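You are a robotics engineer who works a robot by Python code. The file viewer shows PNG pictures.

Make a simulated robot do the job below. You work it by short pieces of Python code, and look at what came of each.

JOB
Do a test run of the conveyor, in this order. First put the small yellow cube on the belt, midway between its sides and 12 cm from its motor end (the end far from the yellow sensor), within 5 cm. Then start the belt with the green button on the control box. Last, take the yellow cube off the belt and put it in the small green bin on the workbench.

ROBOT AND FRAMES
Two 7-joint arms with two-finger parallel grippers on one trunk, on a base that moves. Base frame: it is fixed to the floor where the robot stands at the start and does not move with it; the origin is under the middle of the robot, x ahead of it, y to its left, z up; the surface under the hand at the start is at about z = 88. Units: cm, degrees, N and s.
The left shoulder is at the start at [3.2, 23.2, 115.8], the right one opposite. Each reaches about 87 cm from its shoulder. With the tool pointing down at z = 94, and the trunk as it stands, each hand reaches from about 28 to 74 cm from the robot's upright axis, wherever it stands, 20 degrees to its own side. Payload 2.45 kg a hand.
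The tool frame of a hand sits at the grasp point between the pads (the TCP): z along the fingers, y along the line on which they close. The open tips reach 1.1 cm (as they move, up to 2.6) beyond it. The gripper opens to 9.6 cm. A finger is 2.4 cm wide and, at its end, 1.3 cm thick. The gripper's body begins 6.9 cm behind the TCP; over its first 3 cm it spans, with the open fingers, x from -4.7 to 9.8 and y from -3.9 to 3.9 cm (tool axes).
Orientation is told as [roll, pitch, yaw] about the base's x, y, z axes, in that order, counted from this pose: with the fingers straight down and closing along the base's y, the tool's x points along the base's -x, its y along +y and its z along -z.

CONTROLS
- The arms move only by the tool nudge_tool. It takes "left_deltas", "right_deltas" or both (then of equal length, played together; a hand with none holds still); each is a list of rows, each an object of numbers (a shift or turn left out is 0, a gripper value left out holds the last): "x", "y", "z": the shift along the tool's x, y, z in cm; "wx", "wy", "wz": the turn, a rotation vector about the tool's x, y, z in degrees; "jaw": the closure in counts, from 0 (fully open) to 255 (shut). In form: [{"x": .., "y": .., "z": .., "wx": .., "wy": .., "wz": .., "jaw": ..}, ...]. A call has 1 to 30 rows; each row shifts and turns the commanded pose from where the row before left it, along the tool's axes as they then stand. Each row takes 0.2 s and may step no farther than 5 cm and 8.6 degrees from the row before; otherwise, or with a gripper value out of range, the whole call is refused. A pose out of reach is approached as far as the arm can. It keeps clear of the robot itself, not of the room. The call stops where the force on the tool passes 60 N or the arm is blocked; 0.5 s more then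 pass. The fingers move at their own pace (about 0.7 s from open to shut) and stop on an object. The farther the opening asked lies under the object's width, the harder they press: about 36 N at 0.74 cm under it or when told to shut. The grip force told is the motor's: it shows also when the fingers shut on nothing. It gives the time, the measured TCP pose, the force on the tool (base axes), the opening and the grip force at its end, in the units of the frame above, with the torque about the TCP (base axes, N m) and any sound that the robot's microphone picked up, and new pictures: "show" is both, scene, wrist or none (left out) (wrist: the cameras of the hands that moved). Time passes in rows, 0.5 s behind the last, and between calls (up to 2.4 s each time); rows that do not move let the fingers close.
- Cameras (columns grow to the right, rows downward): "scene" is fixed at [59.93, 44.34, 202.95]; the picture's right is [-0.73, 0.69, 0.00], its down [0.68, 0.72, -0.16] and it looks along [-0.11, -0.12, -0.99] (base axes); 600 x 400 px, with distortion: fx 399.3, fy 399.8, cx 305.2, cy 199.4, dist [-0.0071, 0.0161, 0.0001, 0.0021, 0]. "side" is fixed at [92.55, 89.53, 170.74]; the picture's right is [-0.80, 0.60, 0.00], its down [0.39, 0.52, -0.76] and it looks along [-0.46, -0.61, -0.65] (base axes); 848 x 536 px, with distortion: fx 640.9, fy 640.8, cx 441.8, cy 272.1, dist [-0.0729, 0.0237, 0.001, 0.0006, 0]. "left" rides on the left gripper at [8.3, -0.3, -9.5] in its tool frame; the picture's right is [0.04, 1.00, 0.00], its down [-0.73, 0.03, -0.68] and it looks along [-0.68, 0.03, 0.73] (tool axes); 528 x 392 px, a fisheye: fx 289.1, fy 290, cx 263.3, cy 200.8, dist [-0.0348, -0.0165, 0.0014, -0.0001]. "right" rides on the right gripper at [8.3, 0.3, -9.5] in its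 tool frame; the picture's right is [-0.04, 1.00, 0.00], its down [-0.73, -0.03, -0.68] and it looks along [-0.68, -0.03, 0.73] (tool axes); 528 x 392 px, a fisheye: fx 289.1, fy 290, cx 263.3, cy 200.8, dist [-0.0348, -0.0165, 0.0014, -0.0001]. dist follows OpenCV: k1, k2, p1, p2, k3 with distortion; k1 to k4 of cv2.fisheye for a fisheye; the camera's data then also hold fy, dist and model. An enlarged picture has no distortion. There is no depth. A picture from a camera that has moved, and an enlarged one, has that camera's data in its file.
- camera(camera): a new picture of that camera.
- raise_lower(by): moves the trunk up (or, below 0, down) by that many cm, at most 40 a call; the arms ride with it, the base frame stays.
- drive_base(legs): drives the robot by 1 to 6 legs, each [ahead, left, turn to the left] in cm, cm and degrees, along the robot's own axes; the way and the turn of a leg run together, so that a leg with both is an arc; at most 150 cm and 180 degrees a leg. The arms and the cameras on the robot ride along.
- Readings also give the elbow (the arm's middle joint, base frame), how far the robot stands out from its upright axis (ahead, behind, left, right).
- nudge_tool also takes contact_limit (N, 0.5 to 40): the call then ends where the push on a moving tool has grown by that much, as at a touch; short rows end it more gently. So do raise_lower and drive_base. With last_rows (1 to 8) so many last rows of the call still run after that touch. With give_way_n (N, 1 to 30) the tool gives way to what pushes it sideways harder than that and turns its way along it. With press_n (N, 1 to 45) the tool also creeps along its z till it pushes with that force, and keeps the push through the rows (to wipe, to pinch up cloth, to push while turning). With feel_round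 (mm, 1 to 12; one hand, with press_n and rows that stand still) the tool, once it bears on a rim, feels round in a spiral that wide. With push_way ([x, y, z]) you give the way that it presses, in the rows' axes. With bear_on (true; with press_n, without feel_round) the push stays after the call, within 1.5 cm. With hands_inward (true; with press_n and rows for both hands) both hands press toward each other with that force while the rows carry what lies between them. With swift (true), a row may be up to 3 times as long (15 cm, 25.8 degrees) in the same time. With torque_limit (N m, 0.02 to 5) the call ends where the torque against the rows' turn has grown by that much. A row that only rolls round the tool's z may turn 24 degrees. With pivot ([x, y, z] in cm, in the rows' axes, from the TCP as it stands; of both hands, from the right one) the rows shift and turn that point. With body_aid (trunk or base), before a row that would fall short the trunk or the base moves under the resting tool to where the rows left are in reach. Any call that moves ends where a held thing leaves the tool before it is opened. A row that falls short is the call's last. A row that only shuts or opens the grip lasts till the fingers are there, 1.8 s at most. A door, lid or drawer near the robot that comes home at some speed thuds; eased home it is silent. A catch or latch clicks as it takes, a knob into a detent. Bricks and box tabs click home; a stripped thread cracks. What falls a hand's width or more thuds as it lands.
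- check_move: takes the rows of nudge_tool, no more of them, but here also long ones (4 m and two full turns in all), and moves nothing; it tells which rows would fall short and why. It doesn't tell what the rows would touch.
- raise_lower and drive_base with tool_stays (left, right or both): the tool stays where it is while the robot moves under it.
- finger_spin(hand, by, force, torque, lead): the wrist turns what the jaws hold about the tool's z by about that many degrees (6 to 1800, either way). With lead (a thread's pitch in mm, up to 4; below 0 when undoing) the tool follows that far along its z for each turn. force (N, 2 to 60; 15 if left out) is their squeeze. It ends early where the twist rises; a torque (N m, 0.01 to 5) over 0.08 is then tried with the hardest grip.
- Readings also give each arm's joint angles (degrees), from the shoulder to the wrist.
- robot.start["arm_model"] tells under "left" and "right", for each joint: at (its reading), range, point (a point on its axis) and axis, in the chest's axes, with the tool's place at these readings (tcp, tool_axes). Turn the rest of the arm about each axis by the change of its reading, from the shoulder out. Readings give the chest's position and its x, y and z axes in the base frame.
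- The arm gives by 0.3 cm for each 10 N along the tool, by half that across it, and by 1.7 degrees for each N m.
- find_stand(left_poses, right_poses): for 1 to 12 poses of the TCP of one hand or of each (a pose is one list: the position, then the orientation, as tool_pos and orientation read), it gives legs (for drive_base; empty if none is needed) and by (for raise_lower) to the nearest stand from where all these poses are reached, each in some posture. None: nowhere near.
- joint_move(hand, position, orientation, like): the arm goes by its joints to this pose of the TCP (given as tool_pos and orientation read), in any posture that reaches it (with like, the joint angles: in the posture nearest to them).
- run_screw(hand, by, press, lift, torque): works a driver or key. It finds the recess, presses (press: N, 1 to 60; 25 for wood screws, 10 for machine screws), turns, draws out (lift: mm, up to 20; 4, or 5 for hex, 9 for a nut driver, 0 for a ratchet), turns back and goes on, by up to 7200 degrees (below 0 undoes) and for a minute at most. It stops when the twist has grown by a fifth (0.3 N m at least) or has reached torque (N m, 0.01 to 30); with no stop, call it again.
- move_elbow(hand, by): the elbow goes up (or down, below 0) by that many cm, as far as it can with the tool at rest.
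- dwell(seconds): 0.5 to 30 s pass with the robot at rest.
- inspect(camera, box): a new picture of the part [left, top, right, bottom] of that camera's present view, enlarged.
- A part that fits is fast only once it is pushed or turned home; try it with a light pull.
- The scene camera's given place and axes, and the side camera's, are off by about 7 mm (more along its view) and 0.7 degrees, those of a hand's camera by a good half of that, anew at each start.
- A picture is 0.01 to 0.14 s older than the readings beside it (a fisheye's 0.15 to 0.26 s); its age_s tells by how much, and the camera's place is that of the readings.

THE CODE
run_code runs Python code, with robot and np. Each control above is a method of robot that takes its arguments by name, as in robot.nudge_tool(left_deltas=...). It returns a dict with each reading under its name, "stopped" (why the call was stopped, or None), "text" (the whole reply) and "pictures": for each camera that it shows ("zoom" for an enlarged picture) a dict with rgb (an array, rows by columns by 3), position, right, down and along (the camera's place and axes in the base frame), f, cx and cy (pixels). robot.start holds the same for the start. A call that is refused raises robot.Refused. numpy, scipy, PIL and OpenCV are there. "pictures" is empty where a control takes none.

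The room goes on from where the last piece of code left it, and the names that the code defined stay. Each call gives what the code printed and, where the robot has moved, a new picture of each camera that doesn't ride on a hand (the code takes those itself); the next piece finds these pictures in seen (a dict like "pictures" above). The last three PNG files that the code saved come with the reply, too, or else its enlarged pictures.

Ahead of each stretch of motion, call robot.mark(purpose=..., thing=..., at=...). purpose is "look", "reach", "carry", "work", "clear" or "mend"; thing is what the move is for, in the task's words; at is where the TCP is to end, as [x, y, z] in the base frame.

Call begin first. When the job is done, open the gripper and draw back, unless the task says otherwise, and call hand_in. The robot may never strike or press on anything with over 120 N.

Request:
begin()

```text
The code runs in /workdir/runs/start0.
time_s: 0.0
left_tool_pos: [29.59, 10.51, 118.62]
left_orientation: [0.1, 0.1, 0.0]
left_wrist_force: [1.1, 0.4, -0.6]
left_ft_torque: [0.02, 0.01, 0.0]
left_finger_gap: 9.59
left_grip_force: 0.1
left_joint angles: [111.4, 32.8, -62.5, 122.1, -55.1, 111.0, -80.2]
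left_elbow: [31.41, 39.21, 126.73]
right_tool_pos: [42.16, -16.64, 121.67]
right_orientation: [0.1, 0.0, 0.0]
right_wrist_force: [1.0, -0.3, 0.2]
right_ft_torque: [0.01, 0.03, -0.02]
right_finger_gap: 9.61
right_grip_force: 0.0
right_joint angles: [116.3, 37.9, -73.9, 99.5, -65.0, 115.2, -110.0]
right_elbow: [29.42, -42.02, 127.84]
trunk travel left (down, up): [-32.6, 24.1]
robot x, y, heading: [-0.03, 0.08, 0.0]
stands out: [47.0, 27.7, 47.0, 49.5]
chest position: [1.68, -0.13, 115.61]
chest axes: [[0.9982, 0.0, -0.06], [0.0, 1.0, 0.0003], [0.06, -0.0003, 0.9982]]
at 0 s; pictures: scene, side
```

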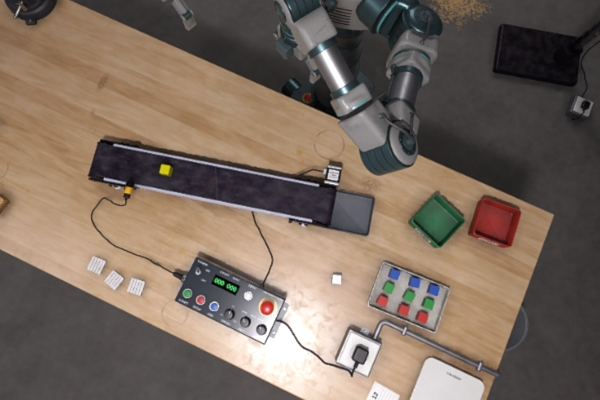

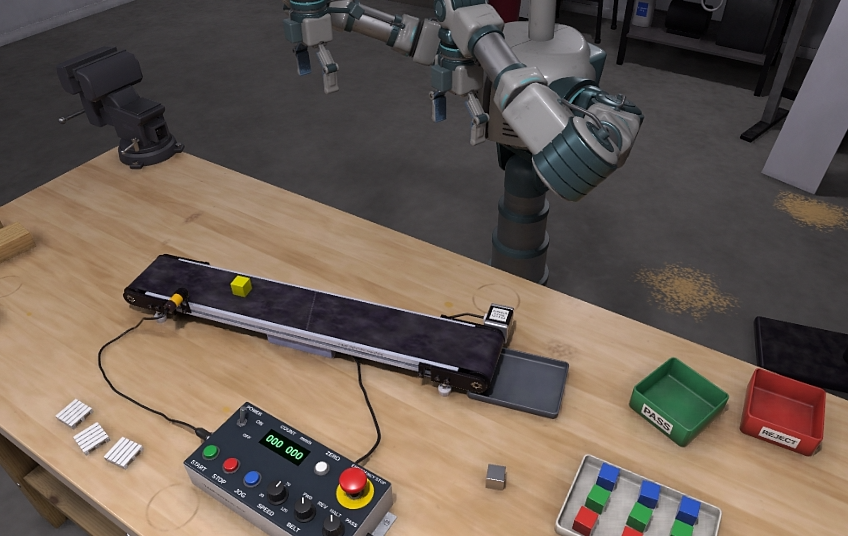

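```python
import cv2, json
from PIL import Image
print(robot.start.keys())
P=robot.start['pictures']
for k,v in P.items(): print(k,{a:b for a,b in v.items() if a!='rgb'})
def zoom(cam,box,name):
    r=robot.inspect(camera=cam,box=box)
    p=r['pictures']['zoom']
    Image.fromarray(p['rgb']).save(name)
    print(name,p['rgb'].shape,{a:b for a,b in p.items() if a!='rgb'})
    return p
z1=zoom('side',[170,390,410,536],'z1.png')
z2=zoom('side',[110,230,330,370],'z2.png')
z3=zoom('side',[390,280,610,430],'z3.png')
```

```text
dict_keys(['stopped', 'text', 'time_s', 'left_tool_pos', 'left_orientation', 'left_wrist_force', 'left_ft_torque', 'left_finger_gap', 'left_grip_force', 'left_joint angles', 'left_elbow', 'right_tool_pos', 'right_orientation', 'right_wrist_force', 'right_ft_torque', 'right_finger_gap', 'right_grip_force', 'right_joint angles', 'right_elbow', 'trunk travel left (down, up)', 'robot x, y, heading', 'stands out', 'chest position', 'chest axes', 'pictures', 'arm_model'])
scene {'position': array([ 59.93,  44.34, 202.95]), 'right': array([-0.728 ,  0.6856,  0.    ]), 'down': array([ 0.6762,  0.718 , -0.1649]), 'along': array([-0.113 , -0.12  , -0.9863]), 'f': 399.3, 'cx': 305.2, 'cy': 199.4, 'fy': 399.8, 'dist': array([-0.0071,  0.0161,  0.0001,  0.0021,  0.    ]), 'model': 'radial', 'age_s': 0.036}
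right {'position': array([ 33.77, -16.35, 131.  ]), 'right': array([4.050e-02, 9.991e-01, 2.000e-04]), 'down': array([ 0.7346, -0.0299,  0.6779]), 'along': array([ 0.6773, -0.0273, -0.7352]), 'f': 289.1, 'cx': 263.3, 'cy': 200.8, 'fy': 290.0, 'dist': array([-0.0348, -0.0165,  0.0014, -0.0001]), 'model': 'fisheye', 'age_s': 0.188}
left {'position': array([ 21.18,  10.16, 128.19]), 'right': array([-4.090e-02,  9.992e-01,  2.000e-04]), 'down': array([0.7355, 0.03  , 0.6769]), 'along': array([ 0.6763,  0.0279, -0.7361]), 'f': 289.1, 'cx': 263.3, 'cy': 200.8, 'fy': 290.0, 'dist': array([-0.0348, -0.0165,  0.0014, -0.0001]), 'model': 'fisheye', 'age_s': 0.22}
side {'position': array([ 92.55,  89.53, 170.74]), 'right': array([-0.7995,  0.6007,  0.    ]), 'down': array([ 0.3913,  0.5208, -0.7587]), 'along': array([-0.4558, -0.6066, -0.6514]), 'f': 640.9, 'cx': 441.8, 'cy': 272.1, 'fy': 640.8, 'dist': array([-0.0729,  0.0237,  0.001 ,  0.0006,  0.    ]), 'model': 'radial', 'age_s': 0.015}
z1.png (540, 848, 3) {'position': array([ 92.55,  89.53, 170.74]), 'right': array([-0.7995,  0.6007,  0.    ]), 'down': array([ 0.3913,  0.5208, -0.7587]), 'along': array([-0.4558, -0.6066, -0.6514]), 'f': 2204.9, 'cx': 957.8, 'cy': -397.9, 'age_s': 0.015}
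z2.png (540, 848, 3) {'position': array([ 92.55,  89.53, 170.74]), 'right': array([-0.7995,  0.6007,  0.    ]), 'down': array([ 0.3913,  0.5208, -0.7587]), 'along': array([-0.4558, -0.6066, -0.6514]), 'f': 2397.4, 'cx': 1267.2, 'cy': 163.8, 'age_s': 0.015}
z3.png (540, 848, 3) {'position': array([ 92.55,  89.53, 170.74]), 'right': array([-0.7995,  0.6007,  0.    ]), 'down': array([ 0.3913,  0.5208, -0.7587]), 'along': array([-0.4558, -0.6066, -0.6514]), 'f': 2285.8, 'cx': 214.3, 'cy': -28.4, 'age_s': 0.015}
at 0 s; pictures: z1.png, z2.png, z3.png
```

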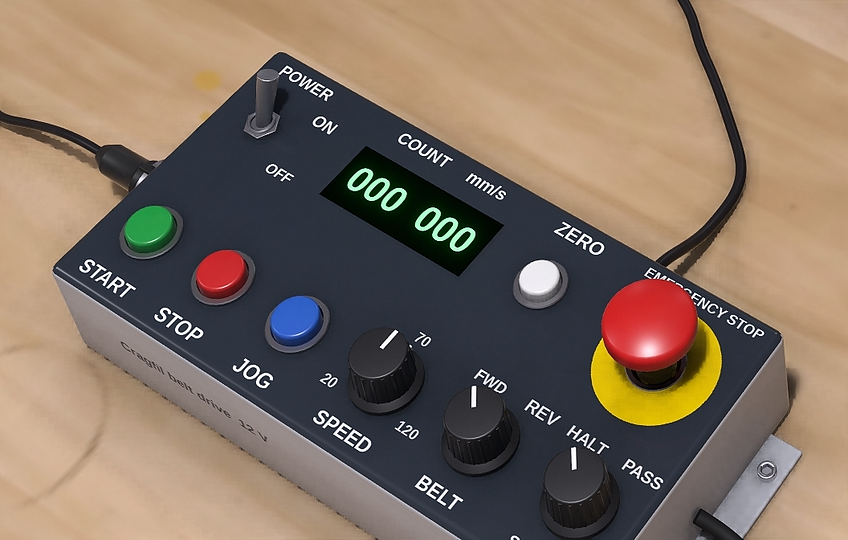

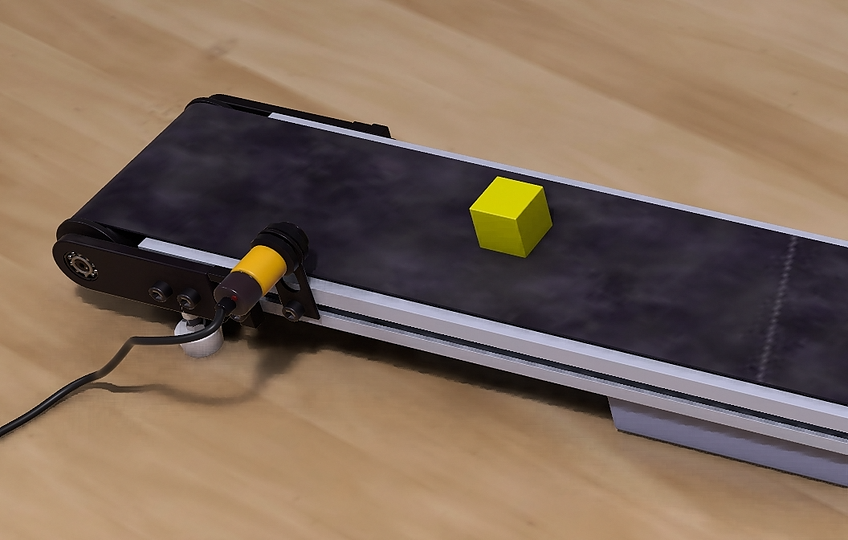

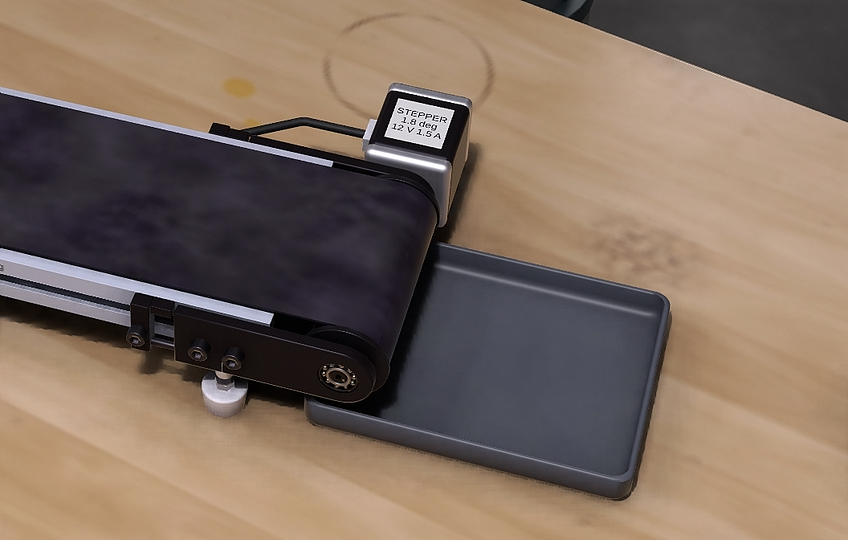

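```python
s1=zoom('scene',[165,245,315,345],'s1.png')
s2=zoom('scene',[75,125,195,205],'s2.png')
s3=zoom('scene',[270,155,390,235],'s3.png')
```

```text
s1.png (396, 600, 3) {'position': array([ 59.93,  44.34, 202.95]), 'right': array([-0.728 ,  0.6856,  0.    ]), 'down': array([ 0.6762,  0.718 , -0.1649]), 'along': array([-0.113 , -0.12  , -0.9863]), 'f': 1577.1, 'cx': 558.5, 'cy': -180.1, 'age_s': 0.036}
s2.png (396, 600, 3) {'position': array([ 59.93,  44.34, 202.95]), 'right': array([-0.728 ,  0.6856,  0.    ]), 'down': array([ 0.6762,  0.718 , -0.1649]), 'along': array([-0.113 , -0.12  , -0.9863]), 'f': 1971.8, 'cx': 1143.5, 'cy': 367.9, 'age_s': 0.036}
s3.png (396, 600, 3) {'position': array([ 59.93,  44.34, 202.95]), 'right': array([-0.728 ,  0.6856,  0.    ]), 'down': array([ 0.6762,  0.718 , -0.1649]), 'along': array([-0.113 , -0.12  , -0.9863]), 'f': 1977.8, 'cx': 177.3, 'cy': 219.6, 'age_s': 0.036}
at 0 s; pictures: s1.png, s2.png, s3.png
```

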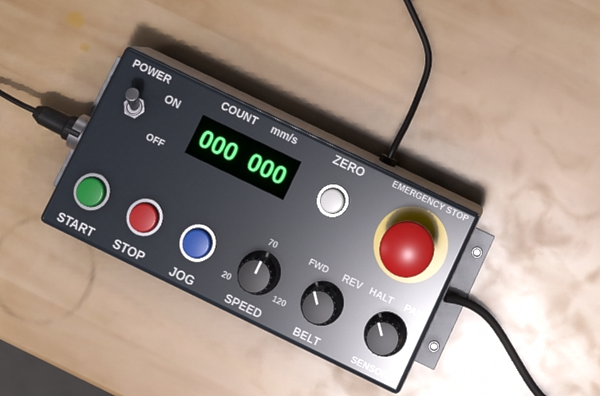

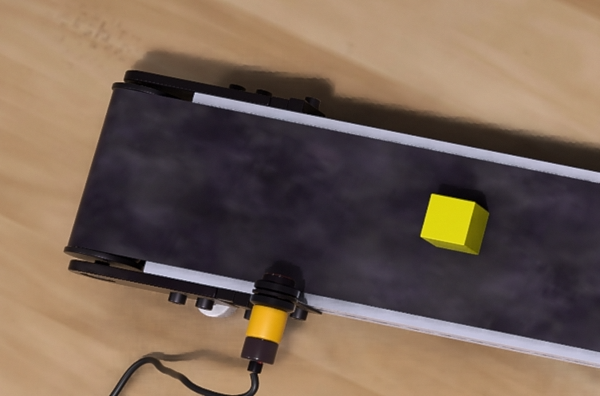

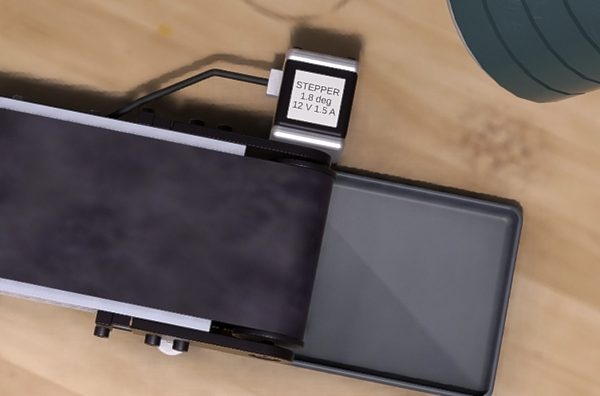

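```python
def ray(p,uv):
    u,v=uv
    if 'dist' in p and p.get('model')=='radial':
        K=np.array([[p['f'],0,p['cx']],[0,p.get('fy',p['f']),p['cy']],[0,0,1]])
        x,y=cv2.undistortPoints(np.array([[[u,v]]],float),K,np.array(p['dist']))[0,0]
    elif p.get('model')=='fisheye':
        K=np.array([[p['f'],0,p['cx']],[0,p.get('fy',p['f']),p['cy']],[0,0,1]])
        x,y=cv2.fisheye.undistortPoints(np.array([[[u,v]]],float),K,np.array(p['dist']))[0,0]
    else:
        x=(u-p['cx'])/p['f']; y=(v-p['cy'])/p.get('fy',p['f'])
    d=x*np.array(p['right'])+y*np.array(p['down'])+np.array(p['along'])
    return np.array(p['position'],float),d/np.linalg.norm(d)
def tri(*obs):
    A=np.zeros((3,3));b=np.zeros(3);R=[]
    for p,uv in obs:
        o,d=ray(p,uv);M=np.eye(3)-np.outer(d,d);A+=M;b+=M@o;R.append((o,M))
    X=np.linalg.solve(A,b)
    return X.round(2),[round(float(np.linalg.norm(M@(X-o))),2) for o,M in R]
def onz(p,uv,z):
    o,d=ray(p,uv);return (o+d*(z-o[2])/d[2]).round(2)
def proj(p,X):
    d=np.array(X,float)-p['position'];c=np.array([d@p['right'],d@p['down'],d@p['along']])
    K=np.array([[p['f'],0,p['cx']],[0,p.get('fy',p['f']),p['cy']],[0,0,1]])
    if p.get('model')=='radial':
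        return cv2.projectPoints(c[None],np.zeros(3),np.zeros(3),K,np.array(p['dist']))[0][0,0].round(1)
    if p.get('model')=='fisheye':
        return cv2.fisheye.projectPoints(c[None,None],np.zeros(3),np.zeros(3),K,np.array(p['dist']))[0][0,0].round(1)
    return (K@(c/c[2]))[:2].round(1)
pairs={
'green':((z1,(149,226)),(s1,(89,190))),
'red':((z1,(221,270)),(s1,(142,217))),
'blue':((z1,(295,316)),(s1,(196,243))),
'white':((z1,(540,275)),(s1,(332,200))),
'box TL':((z1,(278,53)),(s1,(128,47))),
'box BL':((z1,(53,270)),(s1,(41,218))),
'box TR':((z1,(783,331)),(s1,(480,208))),
'toggle tip':((z1,(267,75)),(s1,(132,94))),
'cube a':((z2,(498,177)),(s2,(431,194))),
'cube b':((z2,(543,186)),(s2,(475,202))),
'cube c':((z2,(516,219)),(s2,(465,245))),
'cube d':((z2,(470,209)),(s2,(420,237))),
'cube c bot':((z2,(525,258)),(s2,(478,254))),
'rail far sens':((z2,(271,114)),(s2,(194,93))),
'rail near sens':((z2,(139,246)),(s2,(144,272))),
'rail far mot':((z3,(334,161)),(s3,(246,146))),
'rail near mot':((z3,(271,325)),(s3,(209,331))),
'motor label':((z3,(419,123)),(s3,(316,100))),
}
for k,v in pairs.items(): print(k,tri(*v))
for k in ['left','right']:
    Image.fromarray(P[k]['rgb']).resize((1056,784),Image.LANCZOS).save(k+'.png')
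z4=zoom('side',[620,340,840,470],'z4.png')
```

```text
green (array([88.07, 27.63, 92.08]), [0.27, 0.27])
red (array([86.54, 31.52, 92.29]), [0.28, 0.28])
blue (array([85.  , 35.34, 92.38]), [0.25, 0.25])
white (array([76.36, 39.58, 92.43]), [0.25, 0.25])
box TL (array([79.98, 21.92, 91.33]), [0.2, 0.2])
box BL (array([91.93, 26.66, 91.26]), [0.24, 0.24])
box TR (array([69.52, 46.91, 91.19]), [0.2, 0.2])
toggle tip (array([81.32, 25.09, 94.12]), [0.23, 0.23])
cube a (array([69.77, -3.74, 94.17]), [0.32, 0.32])
cube b (array([68.29, -1.65, 94.26]), [0.27, 0.27])
cube c (array([70.32, -0.12, 94.31]), [0.26, 0.26])
cube d (array([71.82, -2.2 , 94.28]), [0.31, 0.31])
cube c bot (array([70.37, -0.27, 91.68]), [0.26, 0.26])
rail far sens (array([ 76.29, -19.37,  91.09]), [0.31, 0.31])
rail near sens (array([ 85.07, -12.76,  91.43]), [0.32, 0.32])
rail far mot (array([41.21, 30.51, 91.66]), [0.21, 0.21])
rail near mot (array([50.06, 36.82, 91.7 ]), [0.24, 0.24])
motor label (array([36.52, 31.36, 92.14]), [0.18, 0.18])
z4.png (540, 848, 3) {'position': array([ 92.55,  89.53, 170.74]), 'right': array([-0.7995,  0.6007,  0.    ]), 'down': array([ 0.3913,  0.5208, -0.7587]), 'along': array([-0.4558, -0.6066, -0.6514]), 'f': 2352.7, 'cx': -657.9, 'cy': -229.4, 'age_s': 0.015}
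at 0 s; pictures: left.png, right.png, z4.png
```

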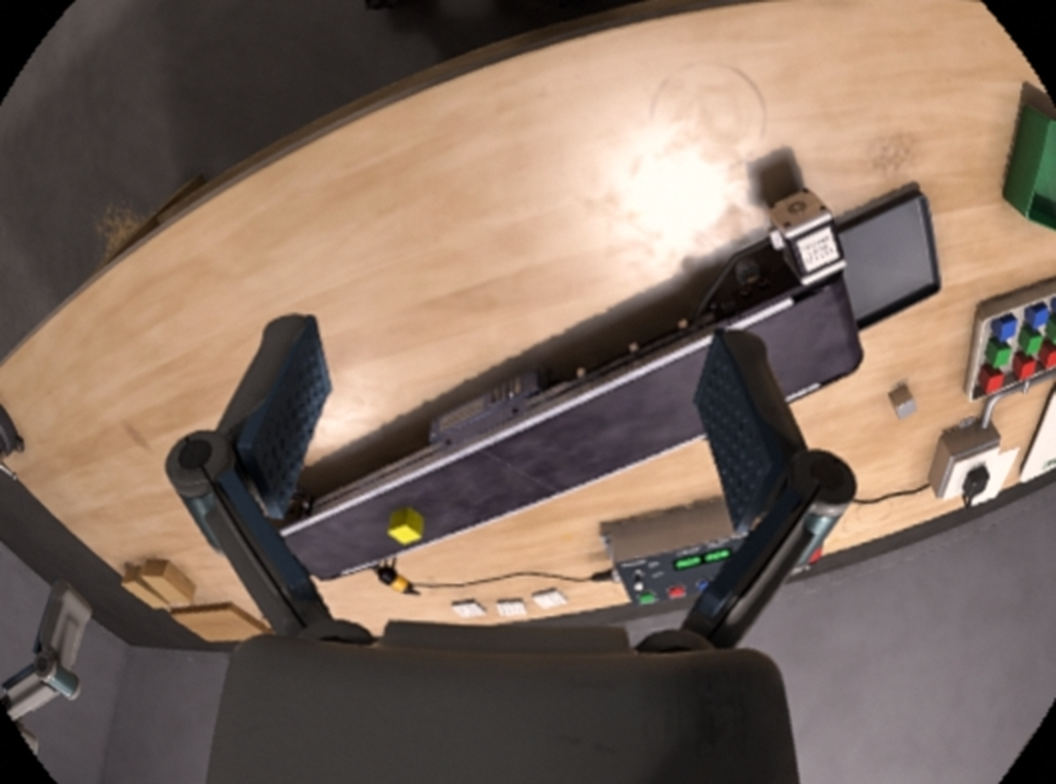

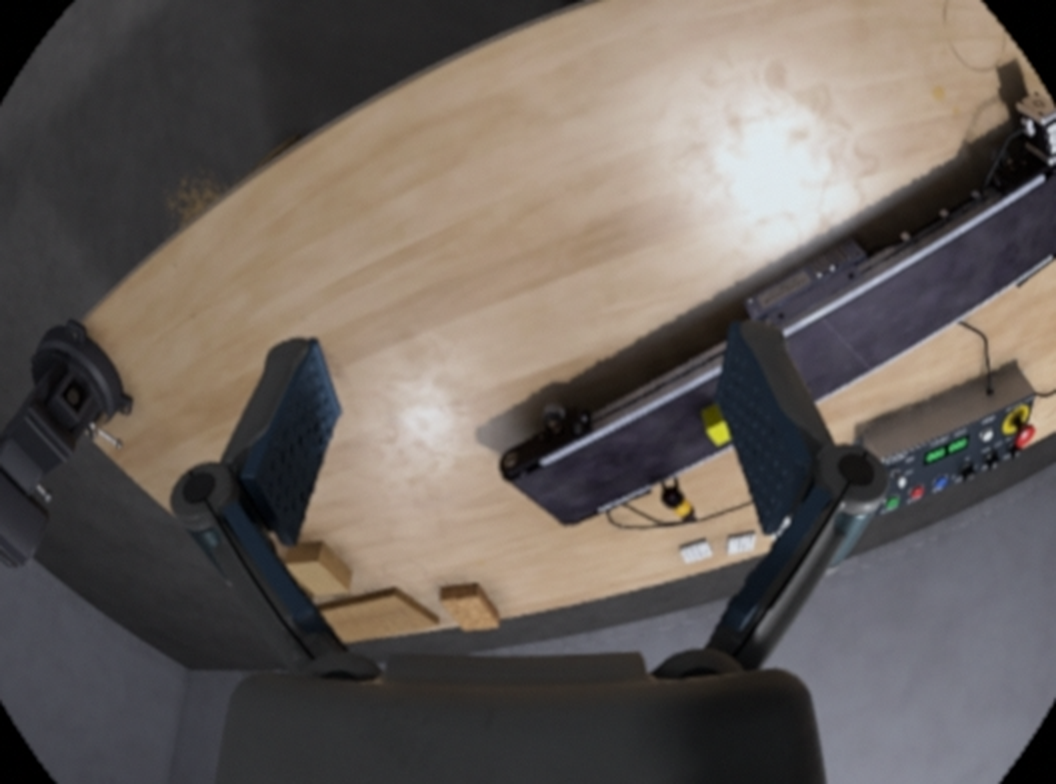

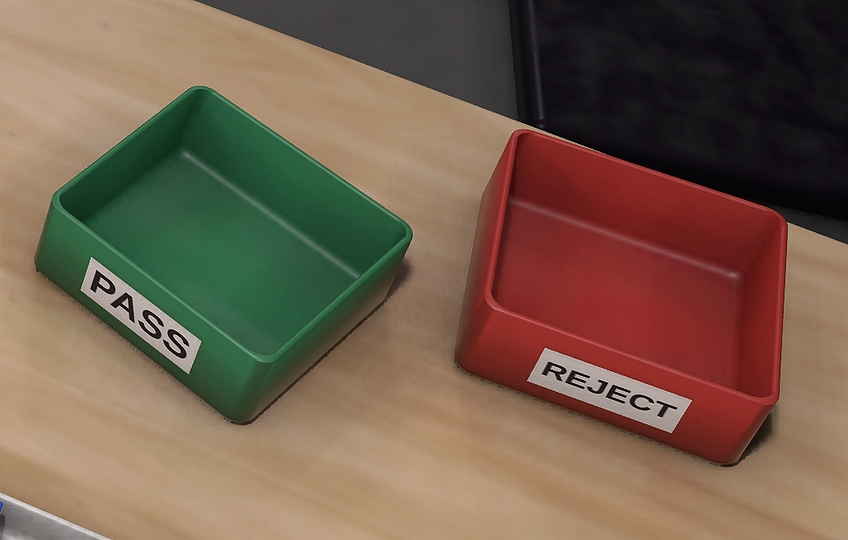

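```python
s4=zoom('scene',[400,180,520,260],'s4.png')
l1=zoom('left',[160,225,280,315],'l1.png')
l2=zoom('left',[280,240,380,315],'l2.png')
```

```text
s4.png (396, 600, 3) {'position': array([ 59.93,  44.34, 202.95]), 'right': array([-0.728 ,  0.6856,  0.    ]), 'down': array([ 0.6762,  0.718 , -0.1649]), 'along': array([-0.113 , -0.12  , -0.9863]), 'f': 1977.8, 'cx': -465.1, 'cy': 96.0, 'age_s': 0.036}
l1.png (528, 528, 3) {'position': array([ 21.18,  10.16, 128.19]), 'right': array([-4.090e-02,  9.992e-01,  2.000e-04]), 'down': array([0.7355, 0.03  , 0.6769]), 'along': array([ 0.6763,  0.0279, -0.7361]), 'f': 1142.1, 'cx': 457.4, 'cy': -36.2, 'age_s': 0.22}
l2.png (528, 528, 3) {'position': array([ 21.18,  10.16, 128.19]), 'right': array([-4.090e-02,  9.992e-01,  2.000e-04]), 'down': array([0.7355, 0.03  , 0.6769]), 'along': array([ 0.6763,  0.0279, -0.7361]), 'f': 1314.7, 'cx': -76.9, 'cy': -121.1, 'age_s': 0.22}
at 0 s; pictures: s4.png, l1.png, l2.png
```

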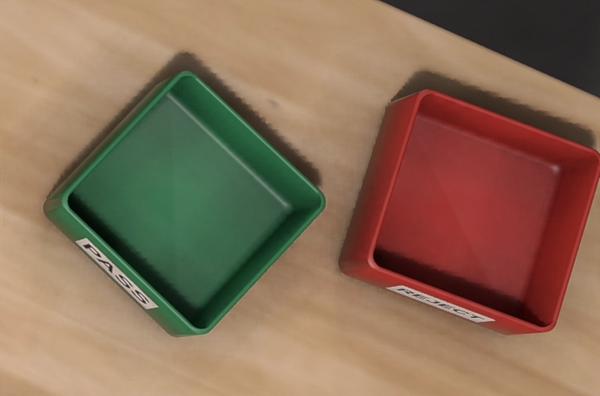

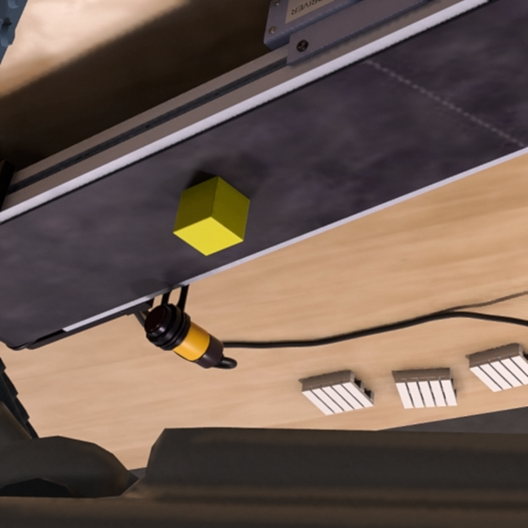

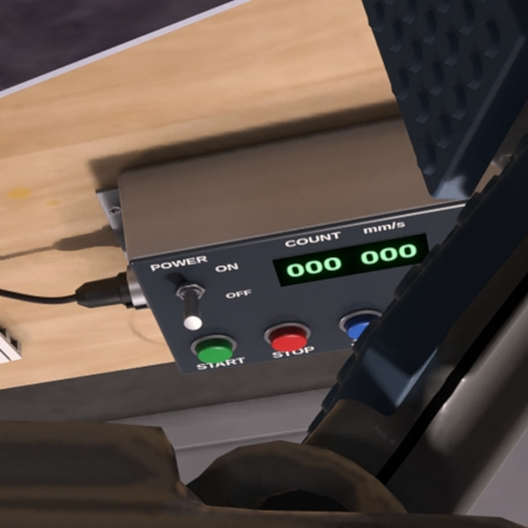

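```python
ex={'cube a':(l1,(173,232)),'cube b':(l1,(212,216)),'cube c':(l1,(244,240)),'cube d':(l1,(207,255)),'rail near sens':(l1,(64,332)),
'green':(l2,(214,353)),'red':(l2,(289,341)),'toggle tip':(l2,(192,323)),'box TL':(l2,(129,262))}
for k,v in ex.items(): print(k,tri(*pairs[k],v),'| side+l',tri(pairs[k][0],v),'| scene+l',tri(pairs[k][1],v))
binp={'b1':((z4,(199,87)),(s4,(186,72))),'b2':((z4,(411,234)),(s4,(324,201))),'b3':((z4,(264,361)),(s4,(202,333))),'b4':((z4,(54,199)),(s4,(63,201))),
'floor1':((z4,(186,152)),(s4,(169,95))),'floor2':((z4,(358,277)),(s4,(291,208))),
'spot':((z3,(238,88)),(s3,(165,30))),'spot2':((z1,(207,79)),(s1,(76,19))),'ring':((z3,(640,250)),(s3,(500,150)))}
for k,v in binp.items(): print(k,tri(*v))
for uv in [(333,173),(303,342)]: print('motor end',onz(s3,uv,90))
for uv in [(114,88),(69,247)]: print('sens end',onz(s2,uv,90))
print('sensor', tri((z2,(285,238)),(s2,(277,285))), tri((z2,(229,298)),(s2,(258,360))))
print(robot.start['arm_model'])
```

```text
cube a (array([69.91, -2.48, 95.46]), [0.36, 0.79, 0.5]) | side+l (array([69.91, -1.96, 95.44]), [0.01, 0.01]) | scene+l (array([69.85, -2.52, 95.77]), [0.63, 0.63])
cube b (array([68.44, -0.42, 95.52]), [0.3, 0.78, 0.53]) | side+l (array([6.847e+01, 8.000e-02, 9.549e+01]), [0.04, 0.04]) | scene+l (array([68.33, -0.44, 95.84]), [0.64, 0.64])
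cube c (array([70.43,  1.01, 95.5 ]), [0.3, 0.73, 0.48]) | side+l (array([70.46,  1.48, 95.48]), [0.02, 0.02]) | scene+l (array([70.32,  0.99, 95.81]), [0.59, 0.59])
cube d (array([71.92, -1.02, 95.47]), [0.32, 0.77, 0.51]) | side+l (array([71.9 , -0.52, 95.46]), [0.02, 0.02]) | scene+l (array([71.87, -1.06, 95.74]), [0.63, 0.63])
rail near sens (array([ 85.01, -11.46,  92.61]), [0.32, 0.77, 0.52]) | side+l (array([ 84.92, -10.92,  92.62]), [0.03, 0.03]) | scene+l (array([ 85.01, -11.52,  92.81]), [0.63, 0.63])
green (array([87.91, 28.28, 93.04]), [0.22, 0.64, 0.45]) | side+l (array([87.87, 28.67, 93.07]), [0.08, 0.08]) | scene+l (array([87.78, 28.18, 93.28]), [0.53, 0.53])
red (array([86.4 , 32.06, 93.09]), [0.19, 0.6, 0.43]) | side+l (array([86.33, 32.41, 93.12]), [0.09, 0.09]) | scene+l (array([86.32, 31.97, 93.27]), [0.51, 0.51])
toggle tip (array([81.24, 25.67, 94.96]), [0.21, 0.54, 0.37]) | side+l (array([81.23, 26.01, 94.97]), [0.05, 0.05]) | scene+l (array([81.13, 25.58, 95.19]), [0.44, 0.44])
box TL (array([79.93, 22.61, 92.37]), [0.25, 0.57, 0.38]) | side+l (array([79.98, 22.98, 92.38]), [0.03, 0.03]) | scene+l (array([79.74, 22.52, 92.7 ]), [0.44, 0.44])
b1 (array([18.53, 55.53, 90.3 ]), [0.13, 0.13])
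b2 (array([18.16, 66.19, 90.26]), [0.19, 0.19])
b3 (array([28.8 , 66.51, 90.55]), [0.17, 0.17])
b4 (array([29.12, 55.91, 90.57]), [0.2, 0.2])
floor1 (array([18.95, 56.16, 86.68]), [0.13, 0.13])
floor2 (array([18.99, 65.5 , 87.24]), [0.11, 0.11])
spot (array([39.7 , 21.54, 88.86]), [0.18, 0.18])
spot2 (array([82.43, 16.64, 85.8 ]), [0.22, 0.22])
ring (array([29.4 , 40.46, 86.25]), [0.14, 0.14])
motor end [38.52 34.8  90.  ]
motor end [46.62 40.71 90.  ]
sens end [ 80.   -23.68  90.  ]
sens end [ 87.96 -17.87  90.  ]
sensor (array([79.55, -5.72, 94.06]), [0.25, 0.25]) (array([83.05, -3.1 , 94.15]), [0.21, 0.21])
{'left': {'at': [111.44, 32.81, -62.51, 122.14, -55.14, 111.05, -80.15], 'range': [[-66.0, 170.0], [-23.0, 147.0], [-147.0, 147.0], [2.0, 144.0], [-164.0, 164.0], [-115.0, 115.0], [-172.0, 172.0]], 'point': [[1.55, 16.17, 0.1], [1.55, 23.27, 0.1], [9.59, 28.85, 3.29], [29.2, 39.6, 12.59], [29.82, 30.47, 17.9], [25.9, 10.66, 25.41], [26.25, 10.66, 19.92]], 'axis': [[0.0, -1.0, 0.0003], [-0.369, 0.0003, 0.9294], [-0.7812, -0.5419, -0.31], [0.5598, -0.3882, -0.7321], [0.1816, 0.9195, -0.3487], [0.9834, -0.1708, 0.0619], [-0.0627, 0.0002, 0.998]], 'slides': [False, False, False, False, False, False, False], 'tcp': [27.2, 10.66, 4.79], 'tool_axes': [[-0.998, -0.0002, -0.0627], [-0.0002, 1.0, -0.0002], [0.0627, -0.0002, -0.998]]}, 'right': {'at': [116.25, 37.85, -73.94, 99.49, -65.01, 115.17, -109.97], 'range': [[-66.0, 170.0], [-23.0, 147.0], [-147.0, 147.0], [2.0, 144.0], [-164.0, 164.0], [-115.0, 115.0], [-172.0, 172.0]], 'point': [[1.55, -16.11, 0.11], [1.55, -23.21, 0.11], [8.82, -29.52, 3.74], [27.03, -41.96, 13.75], [32.22, -34.8, 19.58], [38.31, -16.5, 29.17], [38.66, -16.49, 23.68]], 'axis': [[0.0, -1.0, 0.0003], [0.4458, -0.0003, -0.8951], [0.7068, -0.6136, 0.3522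], [-0.5804, -0.2182, 0.7846], [0.2825, 0.8497, 0.4453], [-0.9375, 0.3429, -0.0596], [0.0639, 0.0011, -0.998]], 'slides': [False, False, False, False, False, False, False], 'tcp': [39.63, -16.48, 8.55], 'tool_axes': [[-0.998, 0.0016, -0.0639], [0.0015, 1.0, 0.0012], [0.0639, 0.0011, -0.998]]}}
at 0 s; pictures: none, as the robot has not moved
```

```python
sc=P['scene'];sd=P['side']
for uv in [(80,0),(200,55),(290,96),(440,164),(553,215),(0,248),(300,392)]: print('table edge',uv,onz(sc,uv,87.5))
for uv in [(186,152),(400,232),(600,305),(740,358)]: print('table edge side',uv,onz(sd,uv,87.5))
poses=[[70.2,-0.3,94.5,0,0,35],[49.5,28.5,94.5,0,0,35],[87.9,28.6,95,0,0,20],[75,-6.5,94.5,0,0,35],[23.6,61.5,90,0,0,90]]
print(robot.find_stand(left_poses=poses)['text'])
for pit in [-15,-25,-35]:
    poses[2]=[87.9,28.6,95,0,pit,10]
    print(pit,robot.find_stand(left_poses=poses)['text'])
for p in poses: print(p,robot.find_stand(left_poses=[p])['text'])
print(robot.find_stand(right_poses=[[70.2,-0.3,94.5,0,0,35],[49.5,28.5,94.5,0,0,35],[75,-6.5,94.5,0,0,35]])['text'])
zoom('side',[400,0,700,300],'a.png');zoom('scene',[230,0,450,150],'b.png');zoom('side',[0,336,300,536],'c.png')
```

```text
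table edge (80, 0) [ 54.98 -66.34  87.5 ]
table edge (200, 55) [ 39.34 -25.57  87.5 ]
table edge (290, 96) [28.1   3.72 87.5 ]
table edge (440, 164) [10.24 49.99 87.5 ]
table edge (553, 215) [-2.51 82.94 87.5 ]
table edge (0, 248) [120.45 -19.72  87.5 ]
table edge (300, 392) [84.07 67.83 87.5 ]
table edge side (186, 152) [ 58.66 -66.31  87.5 ]
table edge side (400, 232) [33.54 -3.99 87.5 ]
table edge side (600, 305) [16.14 37.58 87.5 ]
table edge side (740, 358) [ 6.46 61.72 87.5 ]
legs: [[7.5, 0.0, 0.0], [0.0, 0.0, -60.0]]
by: 0.0
-15 legs: [[7.5, 0.0, 0.0], [0.0, 0.0, -60.0]]
by: 0.0
-25 legs: [[7.5, 0.0, 0.0], [0.0, 0.0, -60.0]]
by: 0.0
-35 legs: [[7.5, 0.0, 0.0], [0.0, 0.0, -60.0]]
by: 0.0
[70.2, -0.3, 94.5, 0, 0, 35] legs: [[7.5, -22.5, 0.0], [0.0, 0.0, -15.0]]
by: -10.0
[49.5, 28.5, 94.5, 0, 0, 35] legs: []
by: 0.0
[87.9, 28.6, 95, 0, -35, 10] legs: [[7.5, 0.0, 0.0], [0.0, 0.0, -60.0]]
by: 0.0
[75, -6.5, 94.5, 0, 0, 35] legs: [[7.5, -22.5, 0.0], [0.0, 0.0, -30.0]]
by: 0.0
[23.6, 61.5, 90, 0, 0, 90] legs: []
by: 0.0
legs: [[0.0, 0.0, 60.0]]
by: 0.0
a.png (540, 848, 3) {'position': array([ 92.55,  89.53, 170.74]), 'right': array([-0.7995,  0.6007,  0.    ]), 'down': array([ 0.3913,  0.5208, -0.7587]), 'along': array([-0.4558, -0.6066, -0.6514]), 'f': 1126.2, 'cx': 229.1, 'cy': 490.1, 'age_s': 0.015}
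b.png (396, 600, 3) {'position': array([ 59.93,  44.34, 202.95]), 'right': array([-0.728 ,  0.6856,  0.    ]), 'down': array([ 0.6762,  0.718 , -0.1649]), 'along': array([-0.113 , -0.12  , -0.9863]), 'f': 1052.2, 'cx': 209.0, 'cy': 525.6, 'age_s': 0.036}
c.png (540, 848, 3) {'position': array([ 92.55,  89.53, 170.74]), 'right': array([-0.7995,  0.6007,  0.    ]), 'down': array([ 0.3913,  0.5208, -0.7587]), 'along': array([-0.4558, -0.6066, -0.6514]), 'f': 1645.7, 'cx': 1192.6, 'cy': -164.8, 'age_s': 0.015}
at 0 s; pictures: scene, side, a.png, b.png, c.png
```

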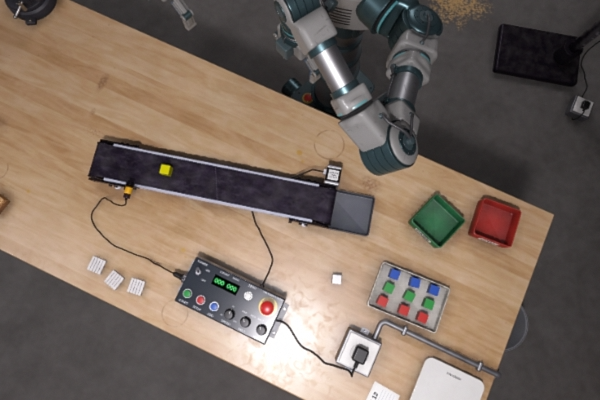

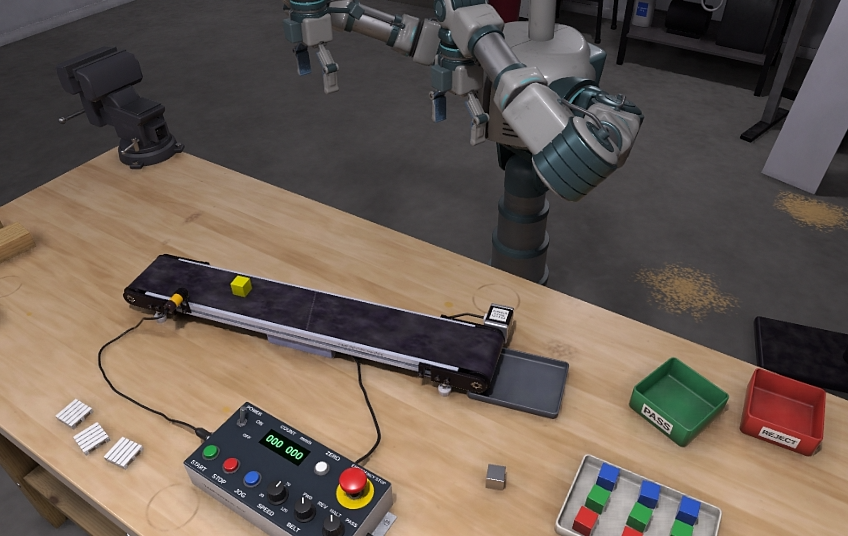

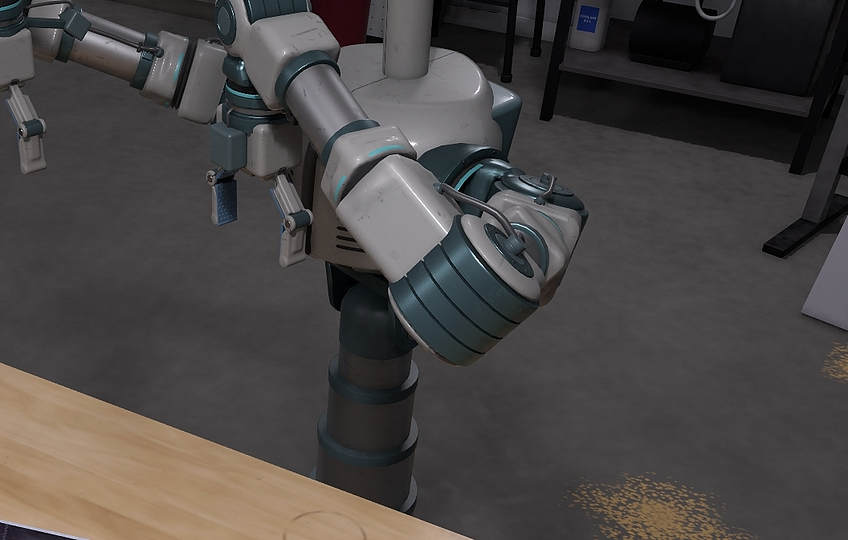

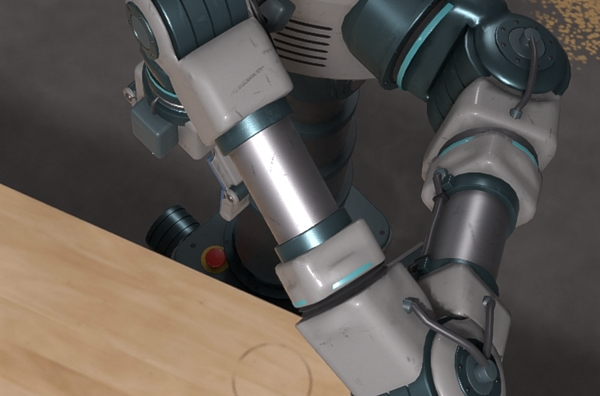

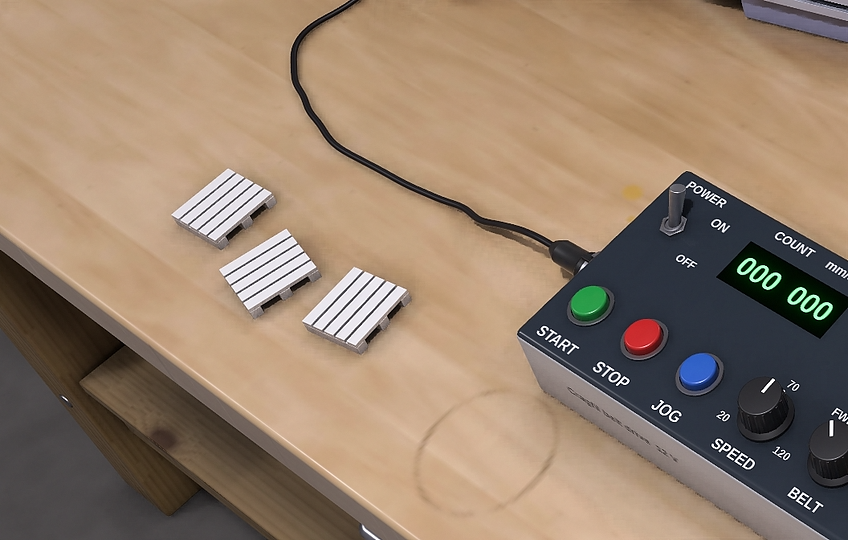

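```python
pa=zoom('side',[400,0,700,300],'/tmp/a.png');pb=zoom('scene',[230,0,450,150],'/tmp/b.png');pc=zoom('side',[0,336,300,536],'/tmp/c.png')
n=np.array([0.922,0.386,0]);tt=np.array([-0.386,0.922,0])
def show(nm,X): print(nm,X,'n',round(X@n,1),'t',round(X@tt,1))
show('leg foot',onz(pc,(172,515),0))
for z in (15,20,25,30,35,40): show('shelf corner',onz(pc,(80,383),z))
for z in (15,20,25,30,35,40): show('shelf edge',onz(pc,(270,540),z))
show('far edge',onz(pc,(200,380),87.5))
show('wheel',onz(pb,(172,228),8));show('estop',onz(pb,(215,258),12));show('plate corner',onz(pb,(388,225),10))
show('near edge left cam',onz(P['left'],(250,30),87.5))
for z in (0,20,30): show('seen under edge',onz(P['left'],(250,22),z))
show('wheel left cam',onz(P['left'],(192,3),5))
print('chest vent',tri((pa,(337,245)),(pb,(322,65))))
for uv in [(330,380),(417,392),(340,320),(327,268),(305,250)]:
    o,d=ray(pa,uv); s=-(o[:2]@d[:2])/(d[:2]@d[:2]); show('trunk outline',(o+s*d).round(1))
zoom('left',[120,0,400,110],'a.png');zoom('right',[60,0,330,140],'b.png')
```

```text
/tmp/a.png (540, 848, 3) {'position': array([ 92.55,  89.53, 170.74]), 'right': array([-0.7995,  0.6007,  0.    ]), 'down': array([ 0.3913,  0.5208, -0.7587]), 'along': array([-0.4558, -0.6066, -0.6514]), 'f': 1126.2, 'cx': 229.1, 'cy': 490.1, 'age_s': 0.015}
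/tmp/b.png (396, 600, 3) {'position': array([ 59.93,  44.34, 202.95]), 'right': array([-0.728 ,  0.6856,  0.    ]), 'down': array([ 0.6762,  0.718 , -0.1649]), 'along': array([-0.113 , -0.12  , -0.9863]), 'f': 1052.2, 'cx': 209.0, 'cy': 525.6, 'age_s': 0.036}
/tmp/c.png (540, 848, 3) {'position': array([ 92.55,  89.53, 170.74]), 'right': array([-0.7995,  0.6007,  0.    ]), 'down': array([ 0.3913,  0.5208, -0.7587]), 'along': array([-0.4558, -0.6066, -0.6514]), 'f': 1645.7, 'cx': 1192.6, 'cy': -164.8, 'age_s': 0.015}
leg foot [128.24 -45.67   0.  ] n 100.6 t -91.6
shelf corner [129.59 -55.08  15.  ] n 98.2 t -100.8
shelf corner [128.4  -50.44  20.  ] n 98.9 t -96.1
shelf corner [127.21 -45.8   25.  ] n 99.6 t -91.3
shelf corner [126.02 -41.15  30.  ] n 100.3 t -86.6
shelf corner [124.83 -36.51  35.  ] n 101.0 t -81.8
shelf corner [123.64 -31.87  40.  ] n 101.7 t -77.1
shelf edge [118.07 -25.37  15.  ] n 99.1 t -69.0
shelf edge [117.25 -21.68  20.  ] n 99.7 t -65.2
shelf edge [116.43 -17.99  25.  ] n 100.4 t -61.5
shelf edge [115.61 -14.31  30.  ] n 101.1 t -57.8
shelf edge [114.79 -10.62  35.  ] n 101.7 t -54.1
shelf edge [113.97  -6.93  40.  ] n 102.4 t -50.4
far edge [106.93  16.07  87.5 ] n 104.8 t -26.5
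wheel [  2.12 -27.69   8.  ] n -8.7 t -26.3
estop [  1.47 -16.06  12.  ] n -4.8 t -15.4
plate corner [-28.42   1.51  10.  ] n -25.6 t 12.4
near edge left cam [27.21  8.61 87.5 ] n 28.4 t -2.6
seen under edge [36.38  5.16  0.  ] n 35.5 t -9.3
seen under edge [34.01  5.94 20.  ] n 33.7 t -7.7
seen under edge [32.82  6.33 30.  ] n 32.7 t -6.8
wheel left cam [ 26.17 -18.77   5.  ] n 16.9 t -27.4
chest vent (array([ 11.76,   6.06, 108.9 ]), [2.22, 2.22])
trunk outline [ 4.6 -4.3 81. ] n 2.6 t -5.7
trunk outline [-3.8  4.3 80.3] n -1.8 t 5.4
trunk outline [ 4.  -3.8 90.7] n 2.2 t -5.0
trunk outline [ 5.7 -5.2 98.4] n 3.2 t -7.0
trunk outline [  8.   -7.  100.9] n 4.7 t -9.5
a.png (528, 528, 3) {'position': array([ 21.18,  10.16, 128.19]), 'right': array([-4.090e-02,  9.992e-01,  2.000e-04]), 'down': array([0.7355, 0.03  , 0.6769]), 'along': array([ 0.6763,  0.0279, -0.7361]), 'f': 383.6, 'cx': 272.0, 'cy': 516.3, 'age_s': 0.22}
b.png (528, 528, 3) {'position': array([ 33.77, -16.35, 131.  ]), 'right': array([4.050e-02, 9.991e-01, 2.000e-04]), 'down': array([ 0.7346, -0.0299,  0.6779]), 'along': array([ 0.6773, -0.0273, -0.7352]), 'f': 346.7, 'cx': 426.0, 'cy': 511.4, 'age_s': 0.188}
at 0 s; pictures: c.png, a.png, b.png
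```

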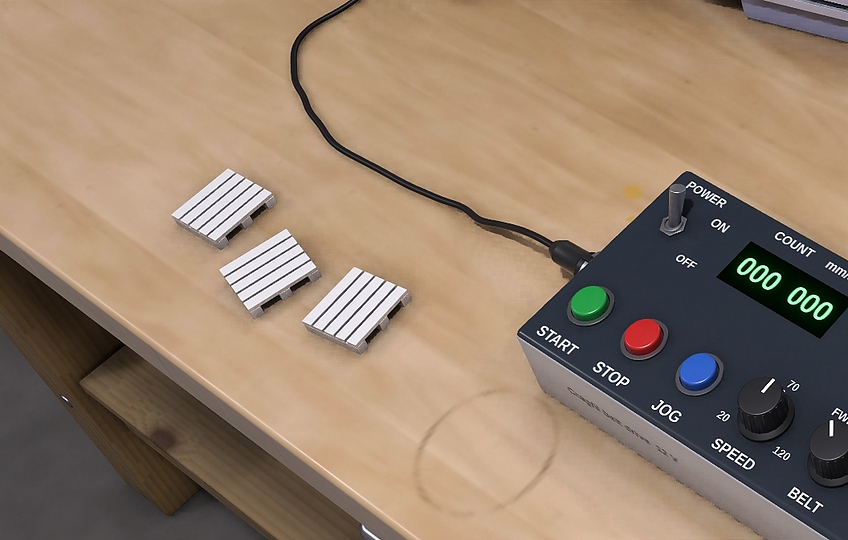

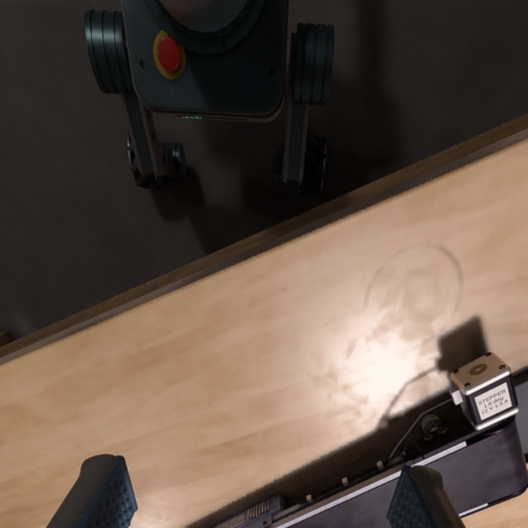

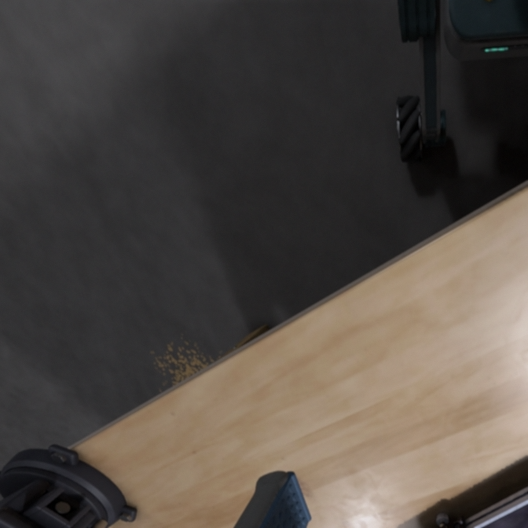

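```python
def zoomb(cam,box,name,g=0.5,s=2):
    p=robot.inspect(camera=cam,box=box)['pictures']['zoom']
    im=(255*(p['rgb']/255.)**g).astype(np.uint8)
    Image.fromarray(im).resize((im.shape[1]*s,im.shape[0]*s),Image.LANCZOS).save(name)
    q=dict(p);q['f']=p['f']*s;q['cx']=(p['cx']+.5)*s-.5;q['cy']=(p['cy']+.5)*s-.5
    return q
la=zoomb('left',[150,0,370,70],'a.png')
ra=zoomb('right',[200,0,480,90],'b.png')
```

```text
at 0 s; pictures: a.png, b.png
```

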